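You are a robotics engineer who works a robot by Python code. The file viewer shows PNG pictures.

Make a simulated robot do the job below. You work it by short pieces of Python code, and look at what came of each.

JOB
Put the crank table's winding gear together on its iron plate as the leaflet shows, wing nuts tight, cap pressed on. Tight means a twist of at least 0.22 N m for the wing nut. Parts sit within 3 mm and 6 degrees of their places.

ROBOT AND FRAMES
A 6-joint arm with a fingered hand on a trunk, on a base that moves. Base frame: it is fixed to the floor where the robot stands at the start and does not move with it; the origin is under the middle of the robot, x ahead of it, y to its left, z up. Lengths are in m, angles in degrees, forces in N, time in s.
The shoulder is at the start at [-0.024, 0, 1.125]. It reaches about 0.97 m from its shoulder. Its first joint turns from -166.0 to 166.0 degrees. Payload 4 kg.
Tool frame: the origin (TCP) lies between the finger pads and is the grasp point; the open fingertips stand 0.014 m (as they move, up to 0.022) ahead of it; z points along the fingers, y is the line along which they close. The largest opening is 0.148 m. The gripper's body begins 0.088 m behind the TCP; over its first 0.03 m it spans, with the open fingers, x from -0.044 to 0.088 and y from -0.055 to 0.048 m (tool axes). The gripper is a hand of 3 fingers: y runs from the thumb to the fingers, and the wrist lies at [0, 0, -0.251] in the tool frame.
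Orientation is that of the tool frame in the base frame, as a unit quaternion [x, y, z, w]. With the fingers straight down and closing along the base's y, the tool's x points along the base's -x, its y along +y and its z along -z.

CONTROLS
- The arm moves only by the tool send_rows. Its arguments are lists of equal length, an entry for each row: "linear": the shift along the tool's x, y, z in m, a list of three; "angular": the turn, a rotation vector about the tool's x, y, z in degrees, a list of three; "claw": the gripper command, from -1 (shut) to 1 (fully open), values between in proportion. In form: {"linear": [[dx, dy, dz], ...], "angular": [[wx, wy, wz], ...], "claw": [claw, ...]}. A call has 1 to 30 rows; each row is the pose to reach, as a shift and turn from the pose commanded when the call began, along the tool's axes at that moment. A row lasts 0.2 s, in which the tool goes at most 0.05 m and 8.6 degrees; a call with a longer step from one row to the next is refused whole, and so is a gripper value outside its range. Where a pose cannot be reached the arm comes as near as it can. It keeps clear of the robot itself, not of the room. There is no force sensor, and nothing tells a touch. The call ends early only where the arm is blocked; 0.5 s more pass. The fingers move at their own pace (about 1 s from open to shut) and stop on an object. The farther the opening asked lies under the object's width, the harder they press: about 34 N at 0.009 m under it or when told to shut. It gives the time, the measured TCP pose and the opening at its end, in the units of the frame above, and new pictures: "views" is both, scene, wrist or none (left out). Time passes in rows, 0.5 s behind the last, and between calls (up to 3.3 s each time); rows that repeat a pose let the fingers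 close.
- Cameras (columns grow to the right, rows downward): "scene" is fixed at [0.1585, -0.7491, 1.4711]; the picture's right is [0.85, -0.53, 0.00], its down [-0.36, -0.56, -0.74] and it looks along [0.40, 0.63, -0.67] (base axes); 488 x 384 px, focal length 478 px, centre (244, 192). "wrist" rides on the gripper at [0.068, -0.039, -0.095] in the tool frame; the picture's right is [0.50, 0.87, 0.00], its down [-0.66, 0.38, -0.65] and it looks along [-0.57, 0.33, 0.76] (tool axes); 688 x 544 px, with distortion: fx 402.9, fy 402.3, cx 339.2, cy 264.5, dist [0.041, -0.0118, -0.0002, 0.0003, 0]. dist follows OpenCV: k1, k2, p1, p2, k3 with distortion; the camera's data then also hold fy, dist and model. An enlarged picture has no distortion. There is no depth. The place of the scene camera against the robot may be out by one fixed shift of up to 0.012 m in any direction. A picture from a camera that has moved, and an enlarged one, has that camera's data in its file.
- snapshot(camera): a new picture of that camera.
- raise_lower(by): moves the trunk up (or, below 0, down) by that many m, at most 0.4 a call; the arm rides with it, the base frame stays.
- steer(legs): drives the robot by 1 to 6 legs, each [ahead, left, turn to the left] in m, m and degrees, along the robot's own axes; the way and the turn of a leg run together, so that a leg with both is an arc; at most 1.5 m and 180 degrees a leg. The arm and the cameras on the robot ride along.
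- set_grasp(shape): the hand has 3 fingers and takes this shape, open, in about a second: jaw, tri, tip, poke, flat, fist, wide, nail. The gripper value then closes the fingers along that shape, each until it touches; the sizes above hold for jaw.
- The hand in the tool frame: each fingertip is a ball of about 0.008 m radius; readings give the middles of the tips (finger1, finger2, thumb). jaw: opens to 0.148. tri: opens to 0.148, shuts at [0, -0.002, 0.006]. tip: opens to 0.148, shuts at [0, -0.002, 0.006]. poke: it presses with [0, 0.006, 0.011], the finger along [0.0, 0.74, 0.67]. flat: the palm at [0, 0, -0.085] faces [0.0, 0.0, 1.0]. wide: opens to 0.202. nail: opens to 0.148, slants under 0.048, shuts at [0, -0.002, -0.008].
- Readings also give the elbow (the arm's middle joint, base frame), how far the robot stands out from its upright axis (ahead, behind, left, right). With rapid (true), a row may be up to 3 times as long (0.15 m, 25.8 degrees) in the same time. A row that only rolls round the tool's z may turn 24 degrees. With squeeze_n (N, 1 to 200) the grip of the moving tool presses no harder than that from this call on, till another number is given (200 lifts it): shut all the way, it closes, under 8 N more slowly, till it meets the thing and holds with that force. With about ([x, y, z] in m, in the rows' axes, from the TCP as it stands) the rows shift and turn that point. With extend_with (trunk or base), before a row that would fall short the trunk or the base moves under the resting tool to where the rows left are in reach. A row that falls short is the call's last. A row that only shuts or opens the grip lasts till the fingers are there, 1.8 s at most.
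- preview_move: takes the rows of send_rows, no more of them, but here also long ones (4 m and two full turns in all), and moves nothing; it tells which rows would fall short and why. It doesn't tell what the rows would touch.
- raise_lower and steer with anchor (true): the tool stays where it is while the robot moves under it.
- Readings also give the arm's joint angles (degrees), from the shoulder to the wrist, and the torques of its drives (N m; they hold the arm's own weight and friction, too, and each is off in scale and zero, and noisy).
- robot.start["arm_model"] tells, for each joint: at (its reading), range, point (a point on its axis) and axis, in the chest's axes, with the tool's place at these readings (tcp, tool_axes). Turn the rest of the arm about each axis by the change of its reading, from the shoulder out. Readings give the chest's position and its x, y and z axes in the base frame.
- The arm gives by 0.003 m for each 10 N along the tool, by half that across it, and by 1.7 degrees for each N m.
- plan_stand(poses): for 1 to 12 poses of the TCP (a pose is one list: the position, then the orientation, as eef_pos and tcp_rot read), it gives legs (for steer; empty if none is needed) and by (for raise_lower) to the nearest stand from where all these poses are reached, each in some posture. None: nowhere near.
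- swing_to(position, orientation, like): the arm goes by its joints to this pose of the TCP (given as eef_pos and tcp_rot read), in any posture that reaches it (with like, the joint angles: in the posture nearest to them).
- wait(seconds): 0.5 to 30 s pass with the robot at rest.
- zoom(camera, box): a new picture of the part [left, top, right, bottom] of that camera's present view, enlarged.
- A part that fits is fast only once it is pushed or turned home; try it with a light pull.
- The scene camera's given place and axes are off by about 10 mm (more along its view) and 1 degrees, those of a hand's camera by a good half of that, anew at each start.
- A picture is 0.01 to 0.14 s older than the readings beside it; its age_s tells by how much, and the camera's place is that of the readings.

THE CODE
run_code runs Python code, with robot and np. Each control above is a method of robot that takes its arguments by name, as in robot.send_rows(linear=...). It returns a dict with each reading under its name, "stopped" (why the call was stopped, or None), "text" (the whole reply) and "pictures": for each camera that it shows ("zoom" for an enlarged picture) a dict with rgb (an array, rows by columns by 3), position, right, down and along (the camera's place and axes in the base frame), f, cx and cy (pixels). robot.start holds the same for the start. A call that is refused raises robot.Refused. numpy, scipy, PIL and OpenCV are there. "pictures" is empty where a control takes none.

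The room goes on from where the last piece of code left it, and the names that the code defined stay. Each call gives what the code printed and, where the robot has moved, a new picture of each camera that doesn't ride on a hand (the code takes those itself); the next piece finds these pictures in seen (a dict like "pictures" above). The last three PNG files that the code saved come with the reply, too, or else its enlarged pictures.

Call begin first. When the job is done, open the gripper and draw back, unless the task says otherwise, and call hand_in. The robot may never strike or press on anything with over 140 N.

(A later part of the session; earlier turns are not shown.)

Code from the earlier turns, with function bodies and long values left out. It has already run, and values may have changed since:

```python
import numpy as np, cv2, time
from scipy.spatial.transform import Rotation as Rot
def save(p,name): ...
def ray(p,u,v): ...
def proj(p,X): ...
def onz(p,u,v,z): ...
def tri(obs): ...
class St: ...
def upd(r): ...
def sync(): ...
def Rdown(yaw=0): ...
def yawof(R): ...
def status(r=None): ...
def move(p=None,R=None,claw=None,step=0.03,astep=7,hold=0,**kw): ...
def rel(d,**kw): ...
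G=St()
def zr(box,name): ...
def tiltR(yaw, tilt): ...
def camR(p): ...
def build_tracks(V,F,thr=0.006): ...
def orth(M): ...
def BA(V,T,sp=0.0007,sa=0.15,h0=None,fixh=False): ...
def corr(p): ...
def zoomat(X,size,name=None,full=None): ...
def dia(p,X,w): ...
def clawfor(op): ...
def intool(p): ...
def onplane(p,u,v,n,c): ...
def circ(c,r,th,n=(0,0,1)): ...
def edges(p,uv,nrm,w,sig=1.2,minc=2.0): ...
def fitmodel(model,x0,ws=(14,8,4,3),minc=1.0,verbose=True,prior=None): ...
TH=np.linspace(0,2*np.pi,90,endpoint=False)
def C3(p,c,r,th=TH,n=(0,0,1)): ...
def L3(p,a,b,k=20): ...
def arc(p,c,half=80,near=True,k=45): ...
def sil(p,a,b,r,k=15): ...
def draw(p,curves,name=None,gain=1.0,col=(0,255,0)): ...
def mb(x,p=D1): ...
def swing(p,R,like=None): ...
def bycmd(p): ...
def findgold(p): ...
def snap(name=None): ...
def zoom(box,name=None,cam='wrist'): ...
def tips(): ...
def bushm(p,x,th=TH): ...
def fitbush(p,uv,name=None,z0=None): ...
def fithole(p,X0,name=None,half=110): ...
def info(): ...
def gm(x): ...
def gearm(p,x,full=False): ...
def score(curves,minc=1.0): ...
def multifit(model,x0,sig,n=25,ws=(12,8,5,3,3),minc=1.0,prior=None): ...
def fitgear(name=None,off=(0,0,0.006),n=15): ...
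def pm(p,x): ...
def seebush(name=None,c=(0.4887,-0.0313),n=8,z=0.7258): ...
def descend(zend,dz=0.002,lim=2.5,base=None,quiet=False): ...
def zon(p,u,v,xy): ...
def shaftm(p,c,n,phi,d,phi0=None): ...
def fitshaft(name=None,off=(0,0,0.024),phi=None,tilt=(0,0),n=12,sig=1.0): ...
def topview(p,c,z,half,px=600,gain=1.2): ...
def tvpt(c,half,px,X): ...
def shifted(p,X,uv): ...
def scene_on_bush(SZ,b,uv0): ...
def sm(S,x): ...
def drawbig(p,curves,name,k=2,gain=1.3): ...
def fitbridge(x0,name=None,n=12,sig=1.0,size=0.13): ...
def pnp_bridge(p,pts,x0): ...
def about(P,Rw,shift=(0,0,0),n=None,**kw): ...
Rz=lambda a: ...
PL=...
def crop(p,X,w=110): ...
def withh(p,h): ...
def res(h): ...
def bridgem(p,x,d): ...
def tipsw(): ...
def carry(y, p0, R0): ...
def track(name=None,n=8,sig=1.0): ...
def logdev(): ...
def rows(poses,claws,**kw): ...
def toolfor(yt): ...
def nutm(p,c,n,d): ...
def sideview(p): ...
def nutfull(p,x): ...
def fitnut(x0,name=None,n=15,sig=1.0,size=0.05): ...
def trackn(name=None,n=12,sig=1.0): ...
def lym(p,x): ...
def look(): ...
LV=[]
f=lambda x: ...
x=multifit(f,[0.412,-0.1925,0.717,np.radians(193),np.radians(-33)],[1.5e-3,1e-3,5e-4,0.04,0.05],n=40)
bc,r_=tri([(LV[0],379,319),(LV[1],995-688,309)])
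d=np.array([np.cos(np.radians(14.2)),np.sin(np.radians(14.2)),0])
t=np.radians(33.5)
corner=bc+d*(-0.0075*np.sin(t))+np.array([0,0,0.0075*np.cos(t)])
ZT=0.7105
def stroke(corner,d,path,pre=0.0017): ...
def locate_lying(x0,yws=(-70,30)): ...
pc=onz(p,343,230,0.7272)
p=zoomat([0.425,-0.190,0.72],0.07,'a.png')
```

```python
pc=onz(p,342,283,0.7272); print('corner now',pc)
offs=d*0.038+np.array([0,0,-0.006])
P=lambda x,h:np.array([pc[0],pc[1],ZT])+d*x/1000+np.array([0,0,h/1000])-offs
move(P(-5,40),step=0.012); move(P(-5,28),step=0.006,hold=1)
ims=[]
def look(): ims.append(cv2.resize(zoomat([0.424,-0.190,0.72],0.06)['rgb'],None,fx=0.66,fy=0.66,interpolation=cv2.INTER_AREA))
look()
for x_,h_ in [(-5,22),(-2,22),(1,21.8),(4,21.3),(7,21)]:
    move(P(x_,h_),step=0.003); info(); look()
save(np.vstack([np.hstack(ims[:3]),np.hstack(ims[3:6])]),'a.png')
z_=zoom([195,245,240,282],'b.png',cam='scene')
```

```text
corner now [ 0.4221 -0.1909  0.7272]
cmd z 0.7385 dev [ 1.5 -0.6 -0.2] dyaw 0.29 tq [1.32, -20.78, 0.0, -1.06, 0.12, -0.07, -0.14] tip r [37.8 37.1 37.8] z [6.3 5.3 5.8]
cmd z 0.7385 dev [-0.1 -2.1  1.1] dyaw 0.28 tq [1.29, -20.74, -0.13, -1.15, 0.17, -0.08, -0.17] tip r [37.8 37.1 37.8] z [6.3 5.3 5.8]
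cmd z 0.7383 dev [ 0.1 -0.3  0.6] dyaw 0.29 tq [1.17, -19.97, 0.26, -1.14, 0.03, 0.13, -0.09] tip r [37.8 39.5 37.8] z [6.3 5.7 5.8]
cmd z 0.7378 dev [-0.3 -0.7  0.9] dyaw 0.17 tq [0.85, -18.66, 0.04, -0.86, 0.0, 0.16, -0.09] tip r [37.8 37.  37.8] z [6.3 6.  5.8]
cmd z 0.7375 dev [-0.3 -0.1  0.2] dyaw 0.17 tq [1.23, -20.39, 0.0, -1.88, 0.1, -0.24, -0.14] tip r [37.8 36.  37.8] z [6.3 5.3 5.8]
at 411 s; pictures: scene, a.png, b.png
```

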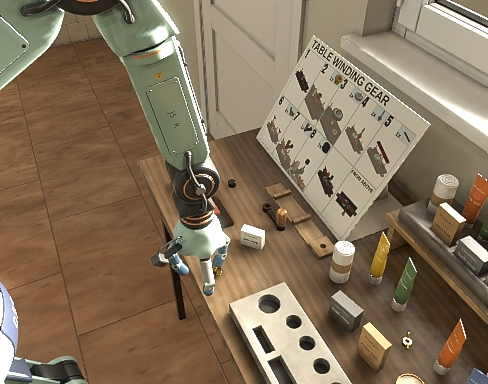

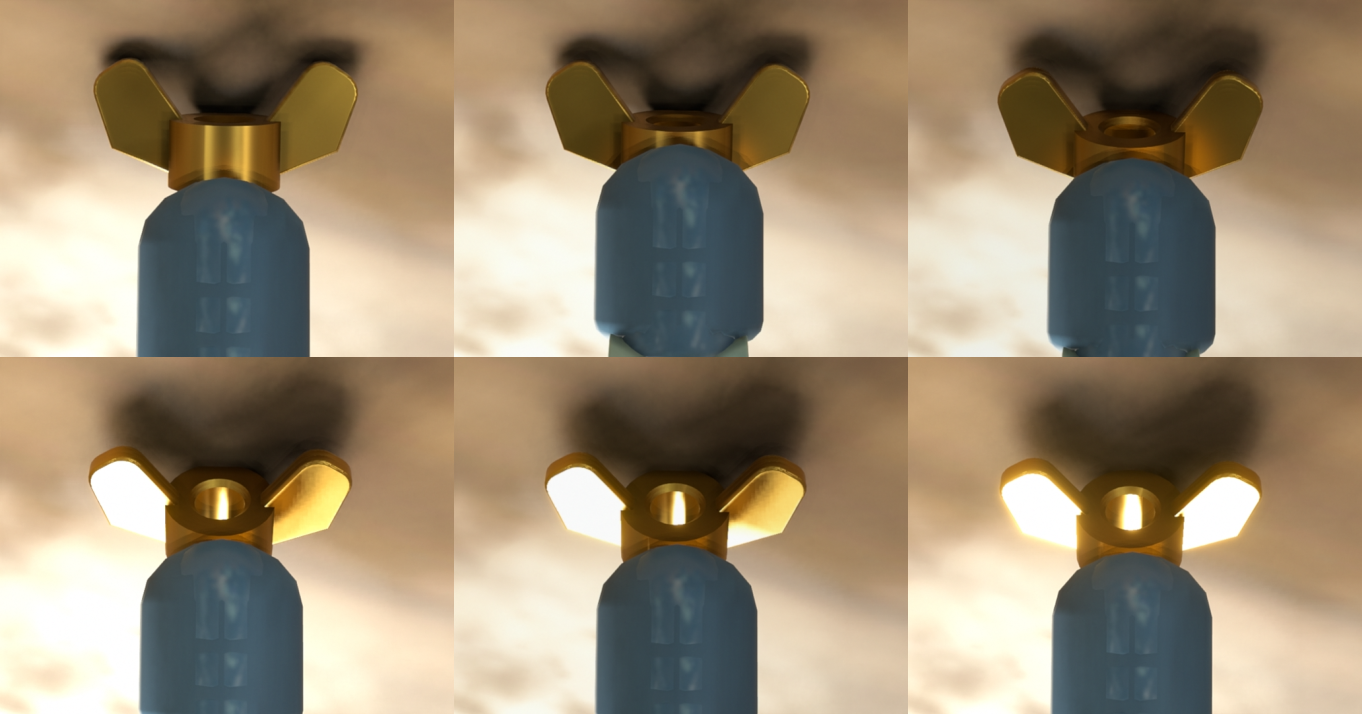

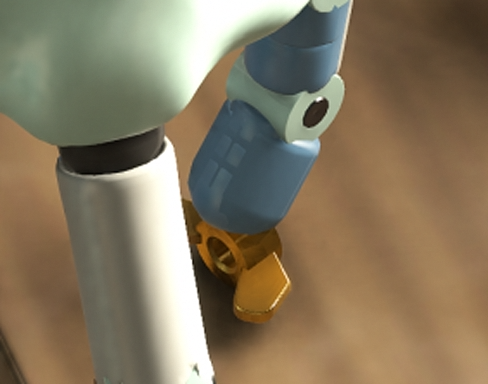

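```python
ps=np.array([(7,21),(10,20.7),(13,20.2),(16,19.3),(19,18.0),(22,16.5),(25,15.0),(29,14.0),(35,14)])
xs_=np.arange(9,35.1,2); poses=[P(x,np.interp(x,ps[:,0],ps[:,1])) for x in xs_]+[P(40,16),P(43,22)]
rows([(q,G.cR) for q in poses],[G.claw]*len(poses)); tipsw()
p=zoomat([0.436,-0.187,0.72],0.07,'a.png')
```

```text
open 0.0583 [[32.8, 18.8, 6.3], [-32.9, 18.3, 6.2], [-0.3, -37.8, 5.8]] gap 56.3 z [732.2 732.3 732.7]
at 415 s; pictures: scene, a.png
```

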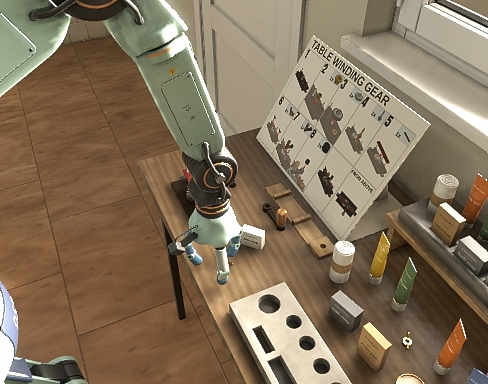

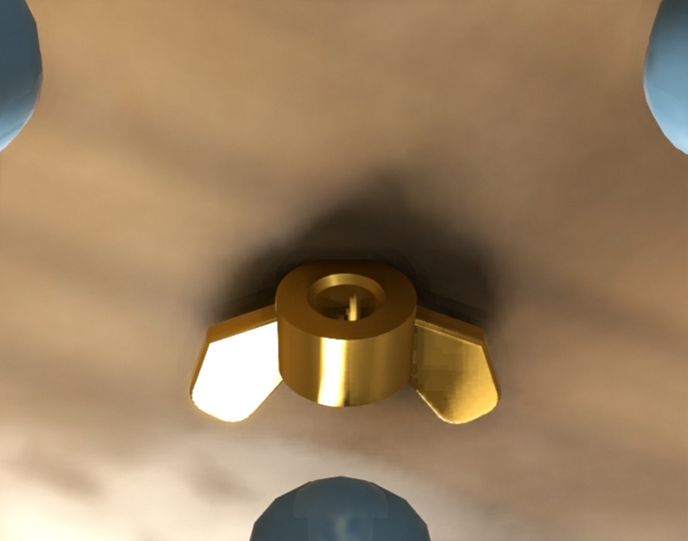

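```python
LV=locate_lying([0.445,-0.185],(-76,-10))
f=lambda x:lym(LV[1],x)+lym(LV[0],x)
c0=onz(p,346,297,0.718)+d*0.009
x=multifit(f,[*c0,np.radians(14),0],[1e-3,1e-3,3e-4,0.04,0.02],n=30); print(x[:3]*1000,np.degrees(x[3:])); xl=x
save(np.hstack([draw(q,f(x),gain=1.3) for q in LV[:2]]),'a.png')
```

```text
score 96 of 120
[ 450.2235 -184.1806  718.4417] [14.2016 -0.8748]
at 421 s; pictures: scene, b.png, a.png
```

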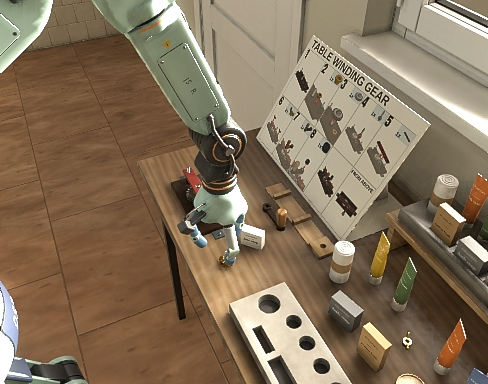

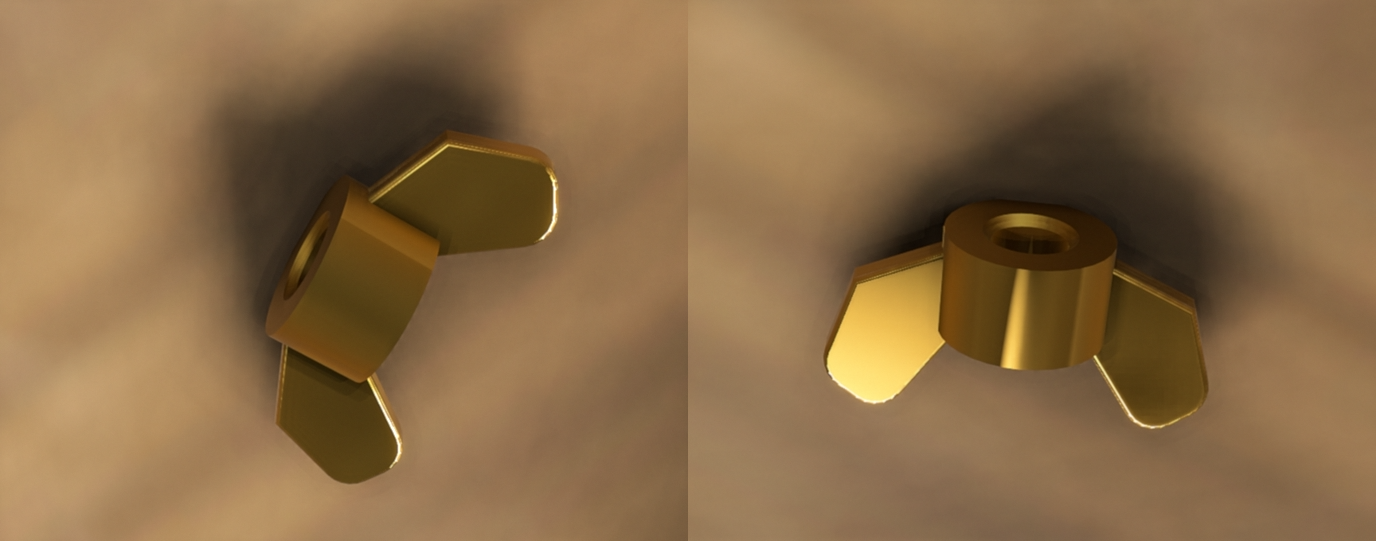

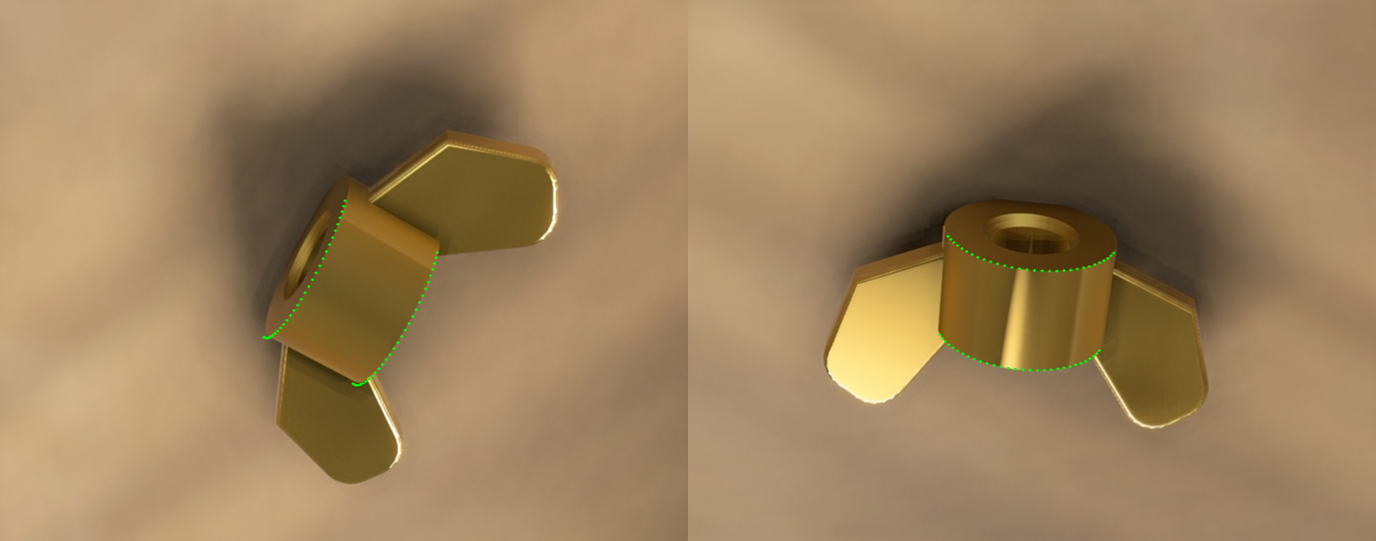

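```python
d=-np.array([np.cos(xl[3]),np.sin(xl[3]),0]); pc=xl[:3]+d*0.009
move([0.47,-0.18,0.785],Rdown(-75.8),claw=clawfor(0.05),hold=4); w=tipsw()
offs=d*0.033+np.array([0,0,-0.006])
P=lambda x,h:np.array([pc[0],pc[1],ZT])+d*x/1000+np.array([0,0,h/1000])-offs
move(P(-5,45),step=0.012); move(P(-5,27),step=0.006,hold=1); info()
ps=np.array([(-5,21),(3,21),(8,20.6),(14,20.0),(20,19.7),(28,19.7)])
xs_=np.arange(-5,28.1,1.5); poses=[P(-5,23.5),P(-5,21.5)]+[P(x,np.interp(x,ps[:,0],ps[:,1])) for x in xs_]+[P(32,21),P(35,25)]
rows([(q,G.cR) for q in poses],[G.claw]*len(poses)); tipsw()
p=zoomat([0.436,-0.187,0.72],0.07,'a.png')
```

```text
open 0.0498 [[29.5, 16.4, 6.0], [-28.2, 15.9, 6.2], [0.4, -32.8, 6.5]] gap 49.0 z [779.  778.8 778.5]
cmd z 0.7435 dev [-0.1 -1.7 -0.8] dyaw 0.18 tq [1.17, -23.87, 0.08, -3.24, 0.08, -0.1, -0.12] tip r [33.8 32.4 32.8] z [6.  6.2 6.5]
open 0.0482 [[29.5, 16.4, 6.0], [-28.2, 15.9, 6.2], [0.4, -32.8, 6.5]] gap 49.0 z [735.5 735.3 735. ]
at 432 s; pictures: scene, a.png
```

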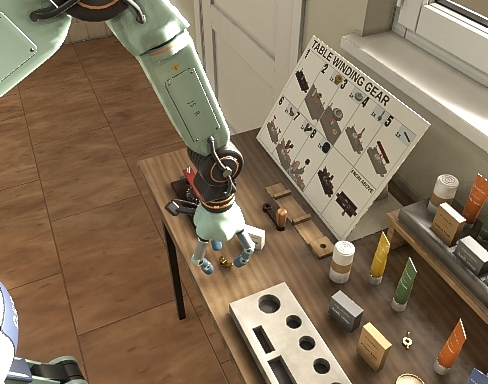

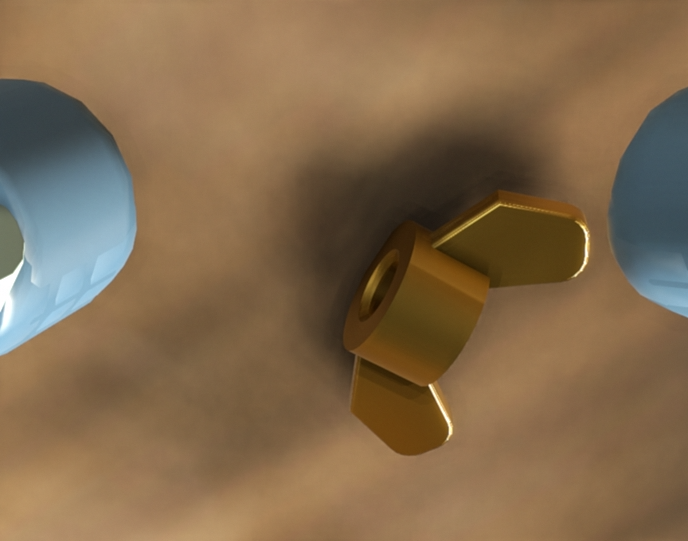

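```python
f=lambda x:lym(p,[x[0],x[1],0.7182,x[2],0])
x=multifit(f,[xl[0],xl[1],xl[3]],[1e-3,1e-3,0.04],n=20); print(x[:2]*1000,np.degrees(x[2]))
xl=np.array([x[0],x[1],0.7182,x[2],0]); d=-np.array([np.cos(xl[3]),np.sin(xl[3]),0]); pc=xl[:3]+d*0.009
offs=d*0.033+np.array([0,0,-0.006])
rel([0,0,0.012]); move(P(-6,38),Rdown(np.degrees(xl[3])-90),step=0.012); move(P(-6,26),step=0.006,hold=1)
ims=[]
def look(): 
    q=zoomat([0.440,-0.187,0.72],0.06); ims.append(cv2.resize(q['rgb'],None,fx=0.66,fy=0.66,interpolation=cv2.INTER_AREA)); return q
for x_,h_ in [(-6,20.5),(-3,20.5),(0,20.5),(2.5,20.3),(5,20),(7.5,19.7)]:
    move(P(x_,h_),step=0.003); info(); look()
save(np.vstack([np.hstack(ims[:3]),np.hstack(ims[3:6])]),'a.png')
z_=zoom([200,240,245,277],'b.png',cam='scene')
```

```text
score 56 of 60
[ 449.0319 -184.2655] 14.319843565905975
cmd z 0.7370 dev [-0.2 -1.4  1.6] dyaw 0.06 tq [0.86, -20.55, 0.1, -2.75, -0.01, -0.38, -0.11] tip r [33.8 32.4 32.8] z [6.  6.2 6.5]
cmd z 0.7370 dev [ 1.3 -0.9  1.7] dyaw 0.06 tq [1.37, -21.49, 0.07, -1.98, 0.07, 0.01, -0.13] tip r [33.8 32.4 31.7] z [6.  6.2 5.6]
cmd z 0.7370 dev [-0.2 -1.4  1.2] dyaw 0.06 tq [1.24, -22.26, 0.07, -2.28, 0.17, -0.28, -0.15] tip r [33.8 32.4 33.8] z [6.  6.2 5.5]
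cmd z 0.7368 dev [-0.3 -0.4 -0.2] dyaw 0.06 tq [1.15, -22.81, -0.11, -2.3, 0.1, -0.15, -0.13] tip r [33.8 32.4 34. ] z [6.  6.2 7. ]
cmd z 0.7365 dev [-1.  -1.1 -1. ] dyaw 0.06 tq [1.07, -22.68, -0.03, -2.62, 0.18, -0.12, -0.15] tip r [33.8 32.4 31.9] z [6.  6.2 6.3]
cmd z 0.7362 dev [-0.4 -1.1 -0. ] dyaw 0.06 tq [1.07, -22.91, 0.01, -3.15, 0.1, -0.15, -0.13] tip r [33.8 32.4 33.7] z [6.  6.2 5.5]
at 439 s; pictures: scene, a.png, b.png
```

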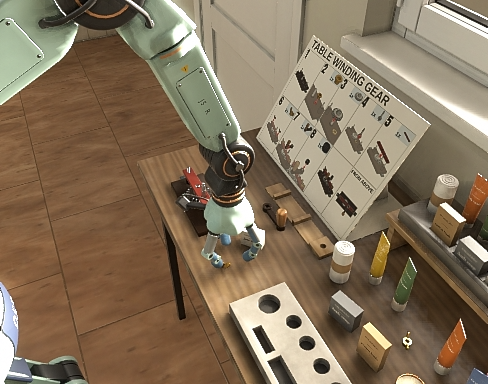

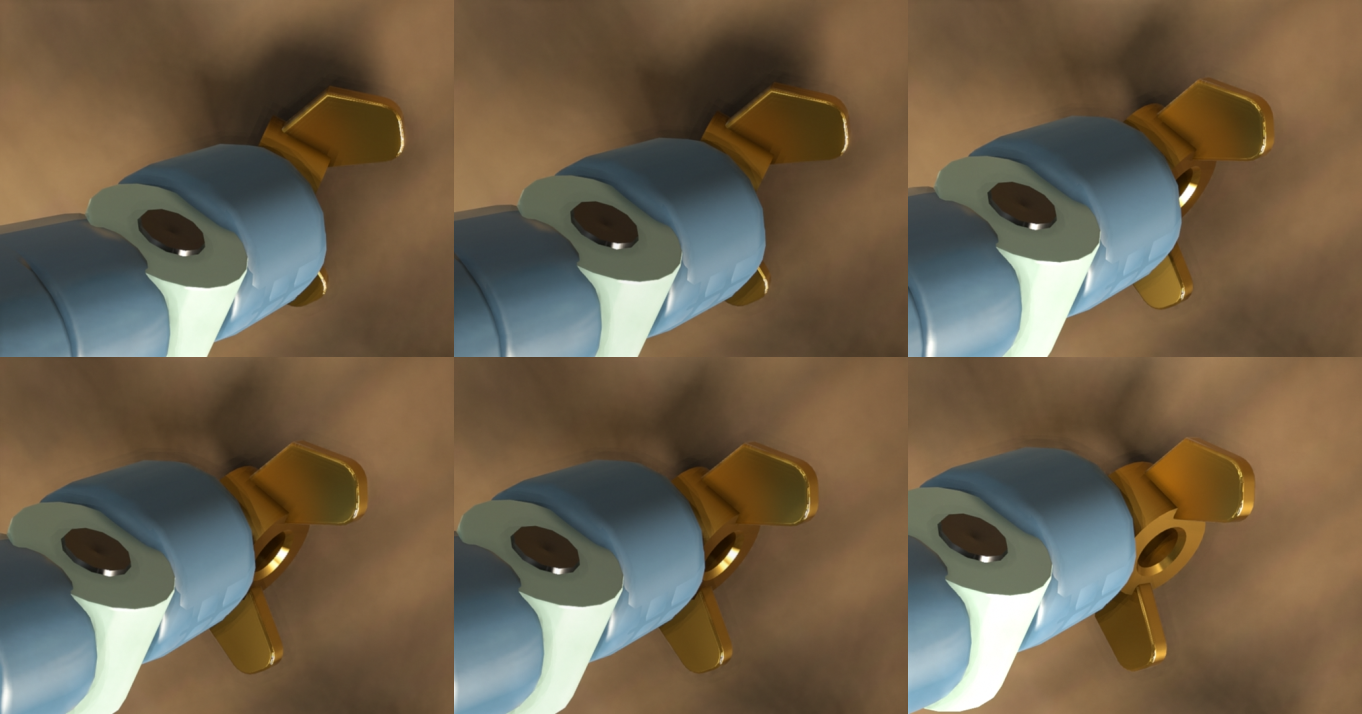

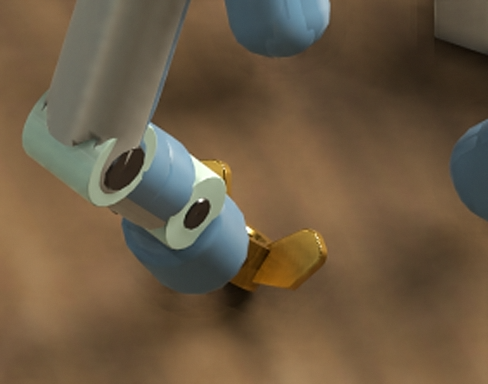

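```python
ims=[]
for x_,h_ in [(9.5,19.0),(11.5,18.3),(13.5,17.6)]:
    move(P(x_,h_),step=0.003); info(); q=look()
save(np.hstack(ims),'a.png')
z_=zoom([200,240,245,277],'b.png',cam='scene')
```

```text
cmd z 0.7355 dev [-0.9 -0.9 -0.8] dyaw 0.06 tq [0.91, -23.59, -0.03, -2.62, 0.01, -0.19, -0.03] tip r [33.8 32.4 34.8] z [6.  6.2 6.8]
cmd z 0.7348 dev [ 0.3 -1.2 -0.9] dyaw 0.06 tq [1.12, -23.08, 0.13, -2.84, 0.13, -0.19, -0.13] tip r [33.8 32.4 32.8] z [6.  6.2 6.7]
cmd z 0.7341 dev [ 0.2 -1.  -0.6] dyaw 0.06 tq [1.42, -23.21, -0.08, -2.72, 0.16, -0.07, -0.14] tip r [33.8 32.4 32.8] z [6.  6.2 6.7]
at 440 s; pictures: scene, a.png, b.png
```

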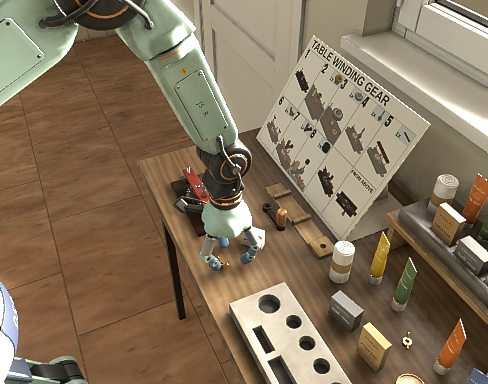

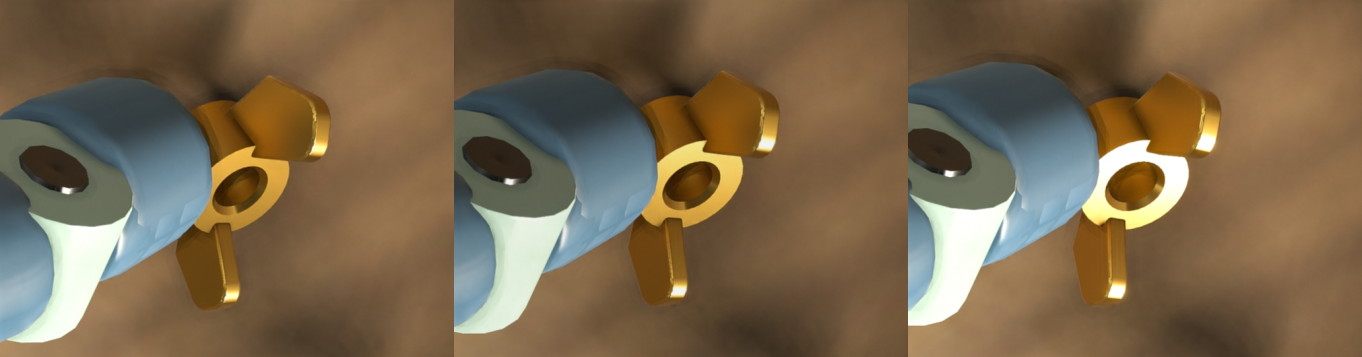

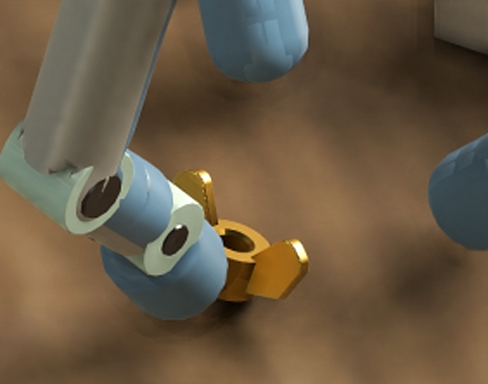

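```python
ims=[]
for x_,h_ in [(15.5,16.9),(17.5,16.3),(19.5,15.8),(21.5,15.5),(24,15.5),(27,16)]:
    move(P(x_,h_),step=0.001); q=look()
save(np.vstack([np.hstack(ims[:3]),np.hstack(ims[3:6])]),'a.png')
z_=zoom([200,240,245,277],'b.png',cam='scene')
```

```text
at 445 s; pictures: scene, a.png, b.png
```

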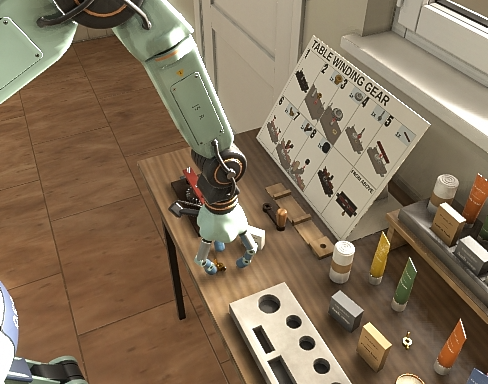

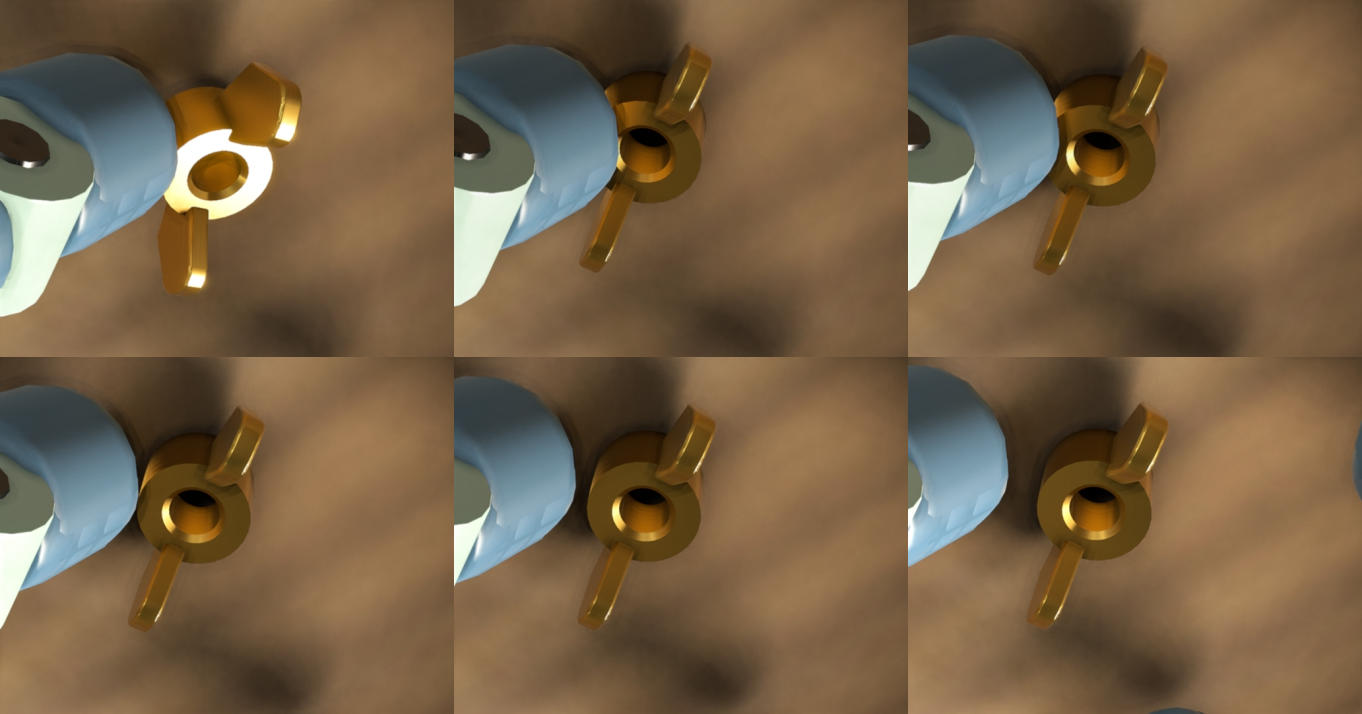

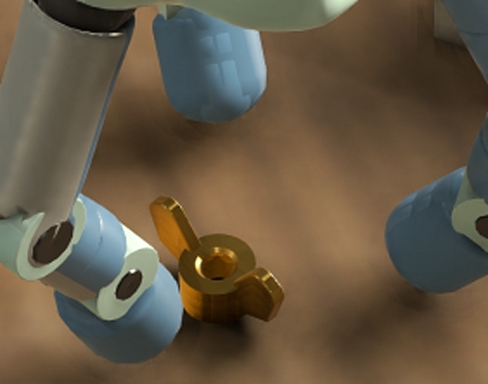

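```python
rel([0,0,0.03],step=0.01); move([0.434,-0.188,0.775],hold=2)
yn,p=fitnut([0.4335,-0.188,0.7192,np.radians(104.3),0,0],'a.png',n=25,sig=2)
upd(robot.set_grasp(shape='nail')); G.claw=1
move([yn[0],yn[1],0.775],Rdown(np.degrees(yn[3])-180),claw=clawfor(0.032),hold=5); tipsw()
move([yn[0],yn[1],0.73],step=0.01,hold=1); info()
descend(0.718,0.004,1.2)
descend(0.709,0.0015,1.0,base=-23.2); tipsw()
yn,p=fitnut(yn,'b.png',n=6,size=0.07)
z_=zoom([200,240,245,280],'c.png',cam='scene')
```

```text
score 304 of 347
nut [ 435.1045 -187.4331  719.4586] ypr [104.2506  -0.4667   0.084 ] rel [  1.1045   0.5669 -55.5414]
open 0.0534 [[26.3, 15.0, -8.3], [-24.4, 13.9, -8.0], [0.0, -41.0, 2.1]] gap 55.5 z [783.3 783.  772.9]
cmd z 0.7300 dev [ 2.  -1.1 -1.2] dyaw 0.13 tq [0.96, -23.07, 0.0, -1.77, 0.02, -0.08, -0.1] tip r [24.2 23.6 23.4] z [-8.2 -7.9 -8.2]
cmd z 0.7260 dev [ 0.8 -1.5 -1.3] dyaw 0.13 tq [1.37, -23.21, 0.01, -2.05, 0.13, -0.07, -0.16] tip r [24.2 23.6 23.4] z [-8.2 -7.9 -8.2]
cmd z 0.7220 dev [-0.2 -1.3 -1. ] dyaw 0.13 tq [1.17, -23.52, -0.12, -2.06, 0.07, -0.06, -0.13] tip r [24.2 23.6 23.4] z [-8.2 -7.9 -8.2]
cmd z 0.7180 dev [-0.3 -1.4  0. ] dyaw 0.13 tq [1.3, -23.58, 0.12, -2.33, 0.11, -0.06, -0.13] tip r [24.2 23.6 23.4] z [-8.2 -7.9 -8.2]
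cmd z 0.7165 dev [-1.1 -1.  -0.6] dyaw 0.13 tq [1.0, -23.21, 0.04, -2.18, 0.09, -0.03, -0.13] tip r [24.2 23.6 23.4] z [-8.2 -7.9 -8.2]
cmd z 0.7150 dev [ 1.  -0.2 -1.3] dyaw 0.13 tq [1.24, -23.19, 0.0, -2.24, 0.08, -0.04, -0.13] tip r [24.2 23.6 23.4] z [-8.2 -7.9 -8.2]
cmd z 0.7135 dev [-0.5  0.8 -1.2] dyaw 0.13 tq [1.16, -23.12, -0.04, -1.98, 0.07, -0.03, -0.12] tip r [24.2 23.6 23.4] z [-8.2 -7.9 -8.2]
cmd z 0.7120 dev [-0.2 -0.9 -0.2] dyaw 0.13 tq [1.16, -23.26, 0.25, -2.29, 0.07, -0.05, -0.13] tip r [24.2 23.6 23.4] z [-8.2 -7.9 -8.2]
cmd z 0.7105 dev [-0.5 -0.2 -0.6] dyaw 0.13 tq [1.3, -23.29, 0.0, -1.7, 0.15, -0.11, -0.16] tip r [24.2 23.6 23.4] z [-8.2 -7.9 -8.2]
cmd z 0.7090 dev [-0.4 -0.2  0.8] dyaw 0.13 tq [1.2, -21.47, 0.06, -1.94, 0.14, -0.07, -0.18] tip r [24.2 23.6 23.4] z [-8.2 -7.9 -8.2]
contact at cmd z 0.7090 dtq 1.73
open 0.0326 [[21.0, 12.1, -8.2], [-20.4, 11.9, -7.9], [0.2, -23.4, -8.2]] gap 35.4 z [717.2 716.9 717.2]
  score 261 of 347
nut [ 435.5471 -188.2247  717.836 ] ypr [104.4393  -0.2116   0.2276] rel [ 0.4426 -0.7915  8.836 ]
at 455 s; pictures: scene, a.png, b.png, c.png
```

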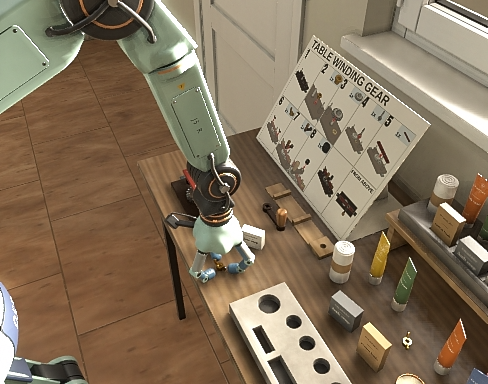

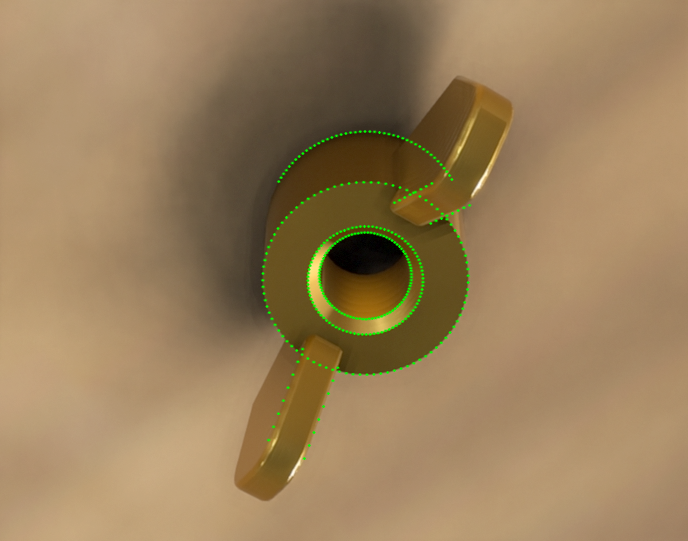

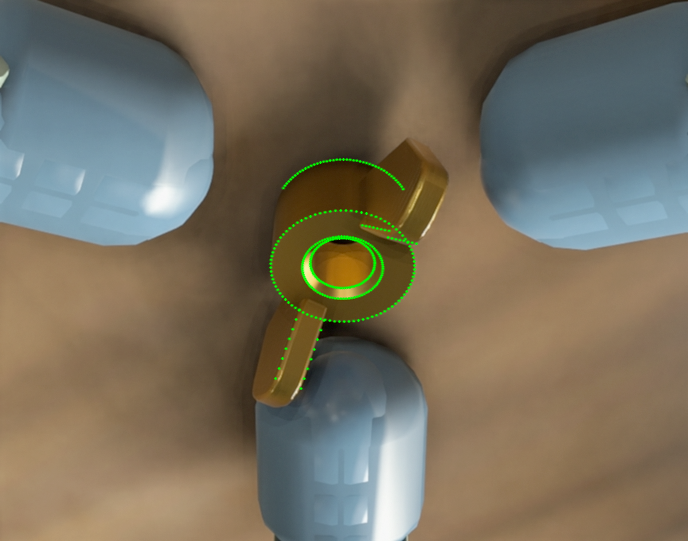

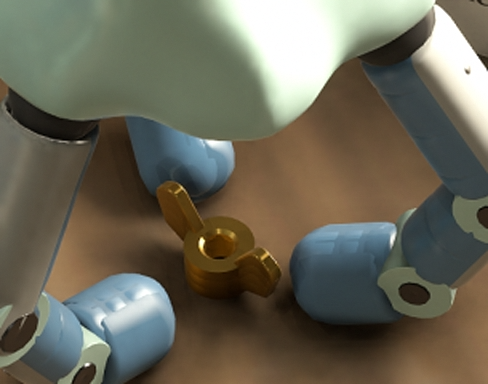

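```python
move([0.4352,-0.188,0.7088],hold=0)
move(claw=-1,squeeze_n=4,hold=6); tipsw(); info()
yn,p=fitnut(yn,'a.png',n=10,sig=1.5)
z_=zoom([200,240,245,280],'c.png',cam='scene')
```

```text
open 0.0124 [[10.5, 6.2, -9.5], [-11.5, 6.0, -9.3], [0.2, -14.8, -8.7]] gap 20.9 z [718.3 718.1 717.5]
cmd z 0.7088 dev [ 0.4 -0.4  0.4] dyaw 0.13 tq [1.17, -21.8, 0.17, -1.52, 0.02, 0.08, -0.07] tip r [12.2 13.  14.8] z [-9.5 -9.3 -8.7]
  score 171 of 347
nut [ 433.5456 -188.9291  718.2954] ypr [103.1815  -1.3024   0.7932] rel [-1.6544 -0.9291  9.4954]
at 457 s; pictures: scene, a.png, c.png
```

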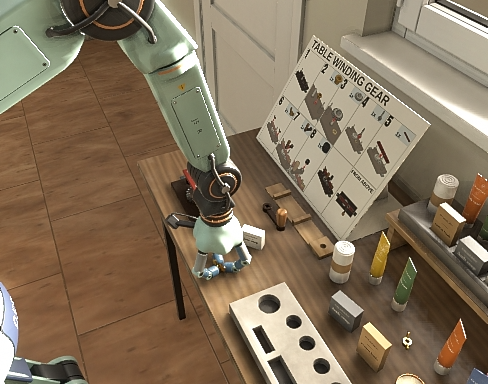

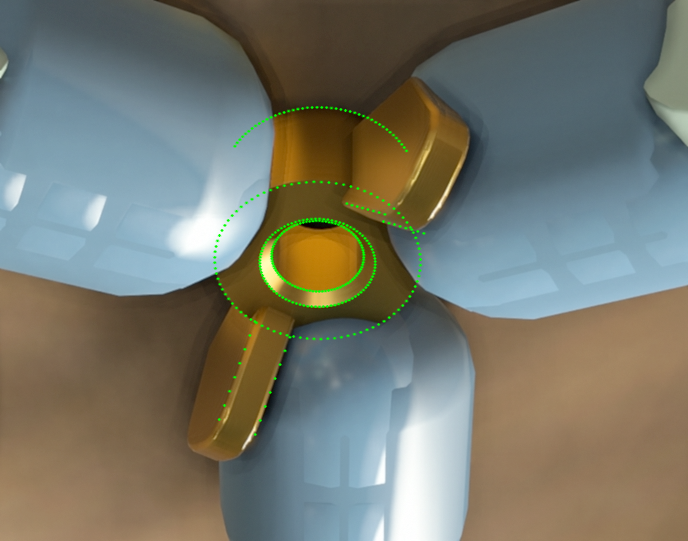

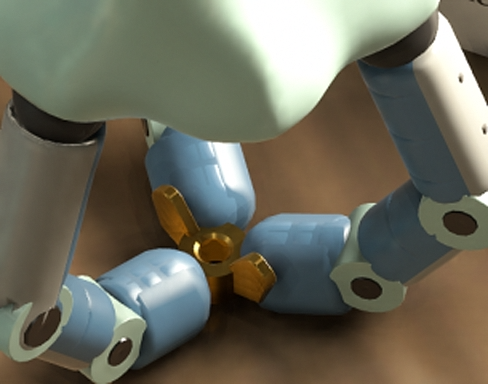

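```python
G.hold=(yn,G.cp.copy(),G.cR)
rel([0,0,0.003],step=0.0015); tipsw(); yn=trackn('a.png',n=5)
for k in range(6):
    if abs(np.degrees(yn[5]))>9 or abs(np.degrees(yn[4]))>9:
        rel([0,0,-0.002]); move(claw=clawfor(0.032),hold=2); print('set down'); break
    upd(robot.wait(seconds=1+k*0.5)); tipsw(); yn=trackn('b.png',n=4)
```

```text
open 0.0117 [[10.2, 7.4, -8.4], [-11.3, 7.1, -7.4], [0.0, -14.8, -8.5]] gap 22.1 z [720.2 719.2 720.3]
  score 187 of 347
nut [ 433.7904 -189.04    720.9521] ypr [103.0585  -2.4734   0.3423] rel [-1.4096 -1.04    9.1521]
   in tool [-0.661  -1.6223 -9.1521] [   1.192     2.4734 -179.6577]
open 0.0112 [[11.3, 6.5, -8.4], [-9.9, 6.0, -8.3], [0.0, -14.8, -8.5]] gap 21.1 z [720.2 720.1 720.3]
  score 203 of 347
nut [ 433.291  -188.6491  720.8805] ypr [104.5554   1.1499  -0.5903] rel [-1.909  -0.6491  9.0805]
   in tool [-0.1592 -2.0101 -9.0805] [ -0.3048  -1.1499 179.4097]
open 0.0113 [[9.9, 6.4, -7.7], [-10.5, 5.6, -7.8], [0.0, -14.8, -8.5]] gap 20.8 z [719.5 719.6 720.3]
  score 200 of 347
nut [ 433.2668 -188.9928  720.8191] ypr [103.3063  -1.3099  -0.7238] rel [-1.9332 -0.9928  9.0191]
   in tool [-0.4864 -2.1181 -9.0191] [  0.9443   1.3099 179.2762]
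open 0.0113 [[9.9, 6.4, -7.7], [-10.5, 5.6, -7.8], [0.0, -14.8, -8.5]] gap 20.8 z [719.5 719.6 720.3]
  score 209 of 347
nut [ 433.2638 -188.9893  720.8203] ypr [103.3522  -1.2942  -0.8871] rel [-1.9362 -0.9893  9.0203]
   in tool [-0.4822 -2.1201 -9.0203] [  0.8984   1.2942 179.1129]
open 0.0114 [[11.2, 6.4, -8.3], [-10.5, 5.6, -7.8], [0.0, -14.8, -8.5]] gap 20.8 z [720.1 719.6 720.3]
  score 219 of 347
nut [ 433.1933 -188.8336  720.9119] ypr [103.3481  -0.8561  -1.044 ] rel [-2.0067 -0.8336  9.1119]
   in tool [-0.314  -2.1501 -9.1119] [  0.9024   0.8561 178.956 ]
open 0.0114 [[11.2, 6.4, -8.3], [-10.5, 5.6, -7.8], [0.0, -14.8, -8.5]] gap 20.8 z [720.1 719.6 720.3]
  score 216 of 347
nut [ 433.2401 -188.8773  720.8206] ypr [103.1512  -0.462   -0.8089] rel [-1.9599 -0.8773  9.0206]
   in tool [-0.3678 -2.1156 -9.0206] [  1.0993   0.462  179.1911]
open 0.0114 [[11.2, 6.4, -8.3], [-10.5, 5.6, -7.8], [0.0, -14.8, -8.5]] gap 20.8 z [720.1 719.6 720.3]
  score 212 of 347
nut [ 433.258  -188.9001  720.7844] ypr [103.1896  -0.4296  -0.9099] rel [-1.942  -0.9001  8.9844]
   in tool [-0.3943 -2.1038 -8.9844] [  1.061    0.4296 179.0901]
at 471 s; pictures: scene, a.png, b.png
```

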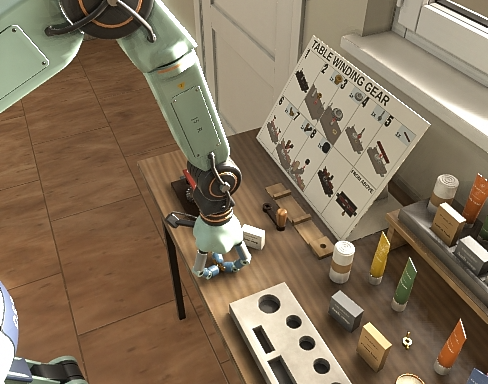

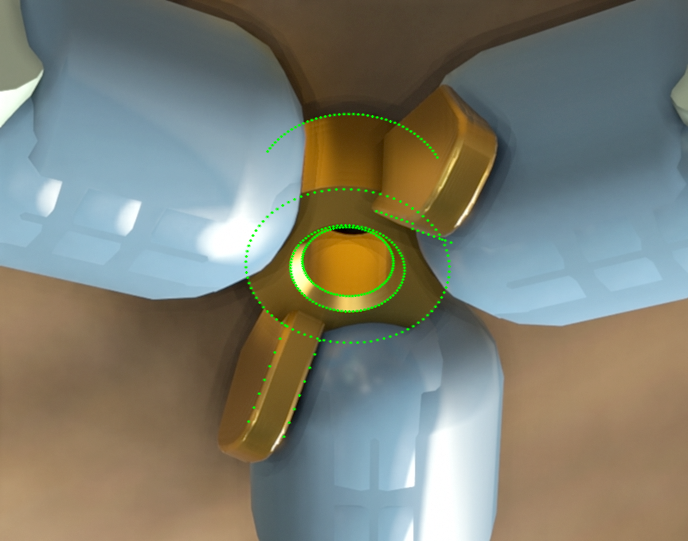

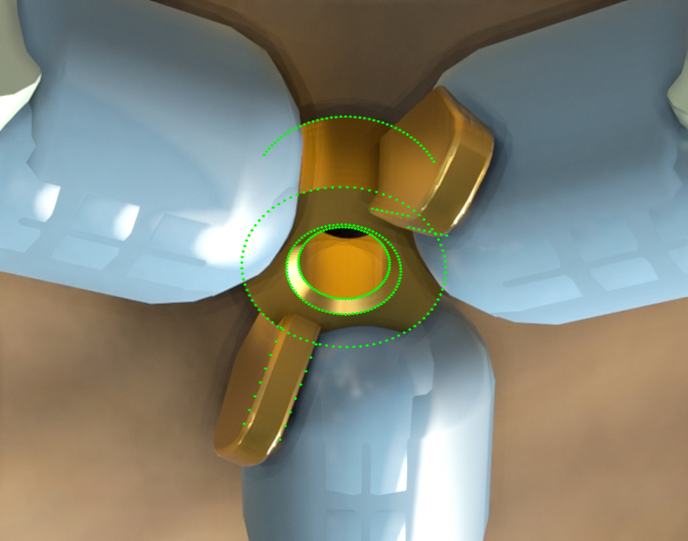

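```python
rel([0,0,0.03],step=0.008); yn=trackn(n=3)
rel([0,0,0.07],step=0.015)
move([0.45,0.02,0.815],Rdown(0),step=0.015,astep=6); yn=trackn(n=3)
move([0.50,0.066,0.81],Rdown(80),step=0.015,astep=6); yn=trackn(n=3)
off=yn[:3]-G.cp
move([PL['L'][0]-off[0],PL['L'][1]-off[1],0.79],step=0.008,hold=2); status(); yn=trackn('a.png',n=6)
pz=zoomat(PL['L']-[0,0,0.002],0.04)
def studm(p,c): 
    c=np.array(c); return [C3(p,c,0.0019,TH[::3]),C3(p,c-[0,0,0.0011],0.003,arc(p,c,90,near=False,k=15))]+sil(p,c-[0,0,0.002],c-[0,0,0.010],0.00295)+[C3(p,c-[0,0,0.0117],0.0045,arc(p,c,100,k=20))]
draw(pz,studm(pz,PL['L']),'b.png');
```

```text
score 212 of 347
nut [ 433.2909 -188.945   750.7278] ypr [103.3954  -0.8011  -1.2533] rel [-1.9091 -0.945   8.9278]
   in tool [-0.4459 -2.083  -8.9278] [  0.8552   0.8011 178.7467]
  score 230 of 347
nut [450.3866  17.8992 823.9739] ypr [176.8846  -0.4067  -0.9995] rel [ 0.3866 -2.1008  8.9739]
   in tool [-0.3866 -2.1008 -8.9739] [  3.1154   0.4067 179.0005]
  score 198 of 347
nut [501.6049  66.2663 818.9054] ypr [-97.3645  -3.1587   2.5321] rel [1.6049 0.2663 8.9054]
   in tool [-0.541  -1.5343 -8.9054] [  -2.6355    3.1587 -177.4679]
t 481.3 p [0.4973 0.0634 0.7894] yaw 79.6 z-axis [ 0.004 -0.005 -1.   ] open 0.0111 stop None q [-22.3, 48.9, 0.0, 87.7, -5.5, 36.2, -143.2]
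  score 197 of 347
nut [500.1984  65.4774 798.7775] ypr [-97.384   -2.3036  -0.9336] rel [1.9033 0.1437 8.7775]
   in tool [-0.472  -1.8494 -8.7775] [ -2.616    2.3036 179.0664]
at 481 s; pictures: scene, a.png, b.png
```

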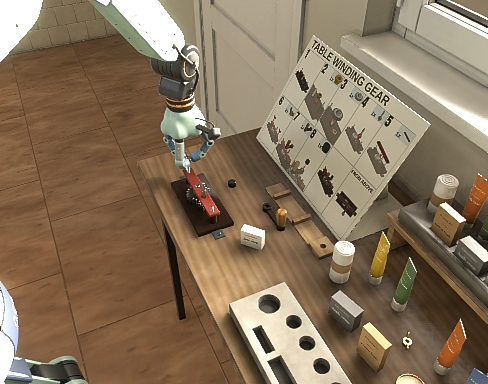

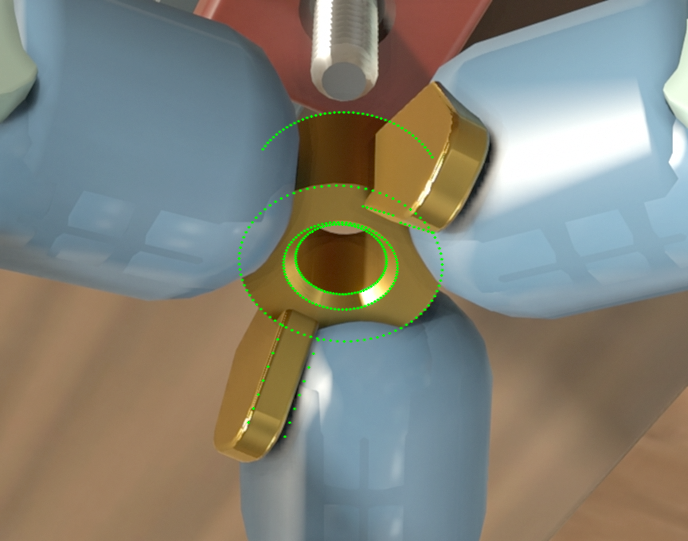

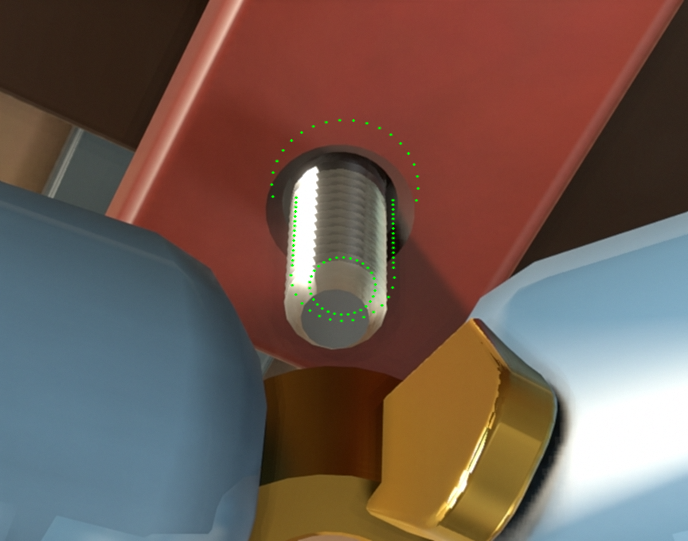

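```python
def seestud(c0,name=None,n=12,sig=0.0008):
    pz=zoomat(np.array(c0)-[0,0,0.002],0.04); f=lambda x:studm(pz,[x[0],x[1],c0[2]])[:4]
    x=multifit(f,c0[:2],[sig]*2,n=n,ws=(10,6,4,3)); print('stud',x*1000)
    if name: draw(pz,studm(pz,[*x,c0[2]]),name)
    return np.r_[x,c0[2]]
def nutbase(y): return y[:3]-Rot.from_euler('ZYX',y[3:]).apply([0,0,0.009])
sl=seestud(onz(pz,335,319,0.7693),n=4,sig=0.0002)
nb=nutbase(yn); print(nb)
move([G.cp[0]+sl[0]-nb[0],G.cp[1]+sl[1]-nb[1],0.783],step=0.003,hold=2); info()
yn=trackn('a.png',n=6); sl2=seestud(sl,'b.png'); print('err',(sl2-nutbase(yn))*1000)
z_=zoom([172,150,207,180],cam='scene'); save(cv2.resize(z_['rgb'],None,fx=1.5,fy=1.5,interpolation=cv2.INTER_CUBIC),'c.png')
```

```text
score 47 of 75
stud [499.598   67.6176]
[0.5    0.0651 0.7898]
cmd z 0.7830 dev [ 0.  -0.6 -1.3] dyaw -0.39 tq [0.41, -25.22, -0.05, -4.5, 0.1, 0.04, -0.19] tip r [12.9 11.9 14.9] z [-8.3 -7.8 -9. ]
  score 232 of 347
nut [499.8177  67.7772 791.9109] ypr [-98.0055  -0.7732  -0.5353] rel [ 1.9311 -0.0365  8.9109]
   in tool [-0.2994 -1.9081 -8.9109] [ -1.9945   0.7732 179.4647]
  score 45 of 75
stud [500.0169  66.6661]
err [  0.2994  -1.0026 -13.6121]
at 482 s; pictures: scene, a.png, b.png, c.png
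```

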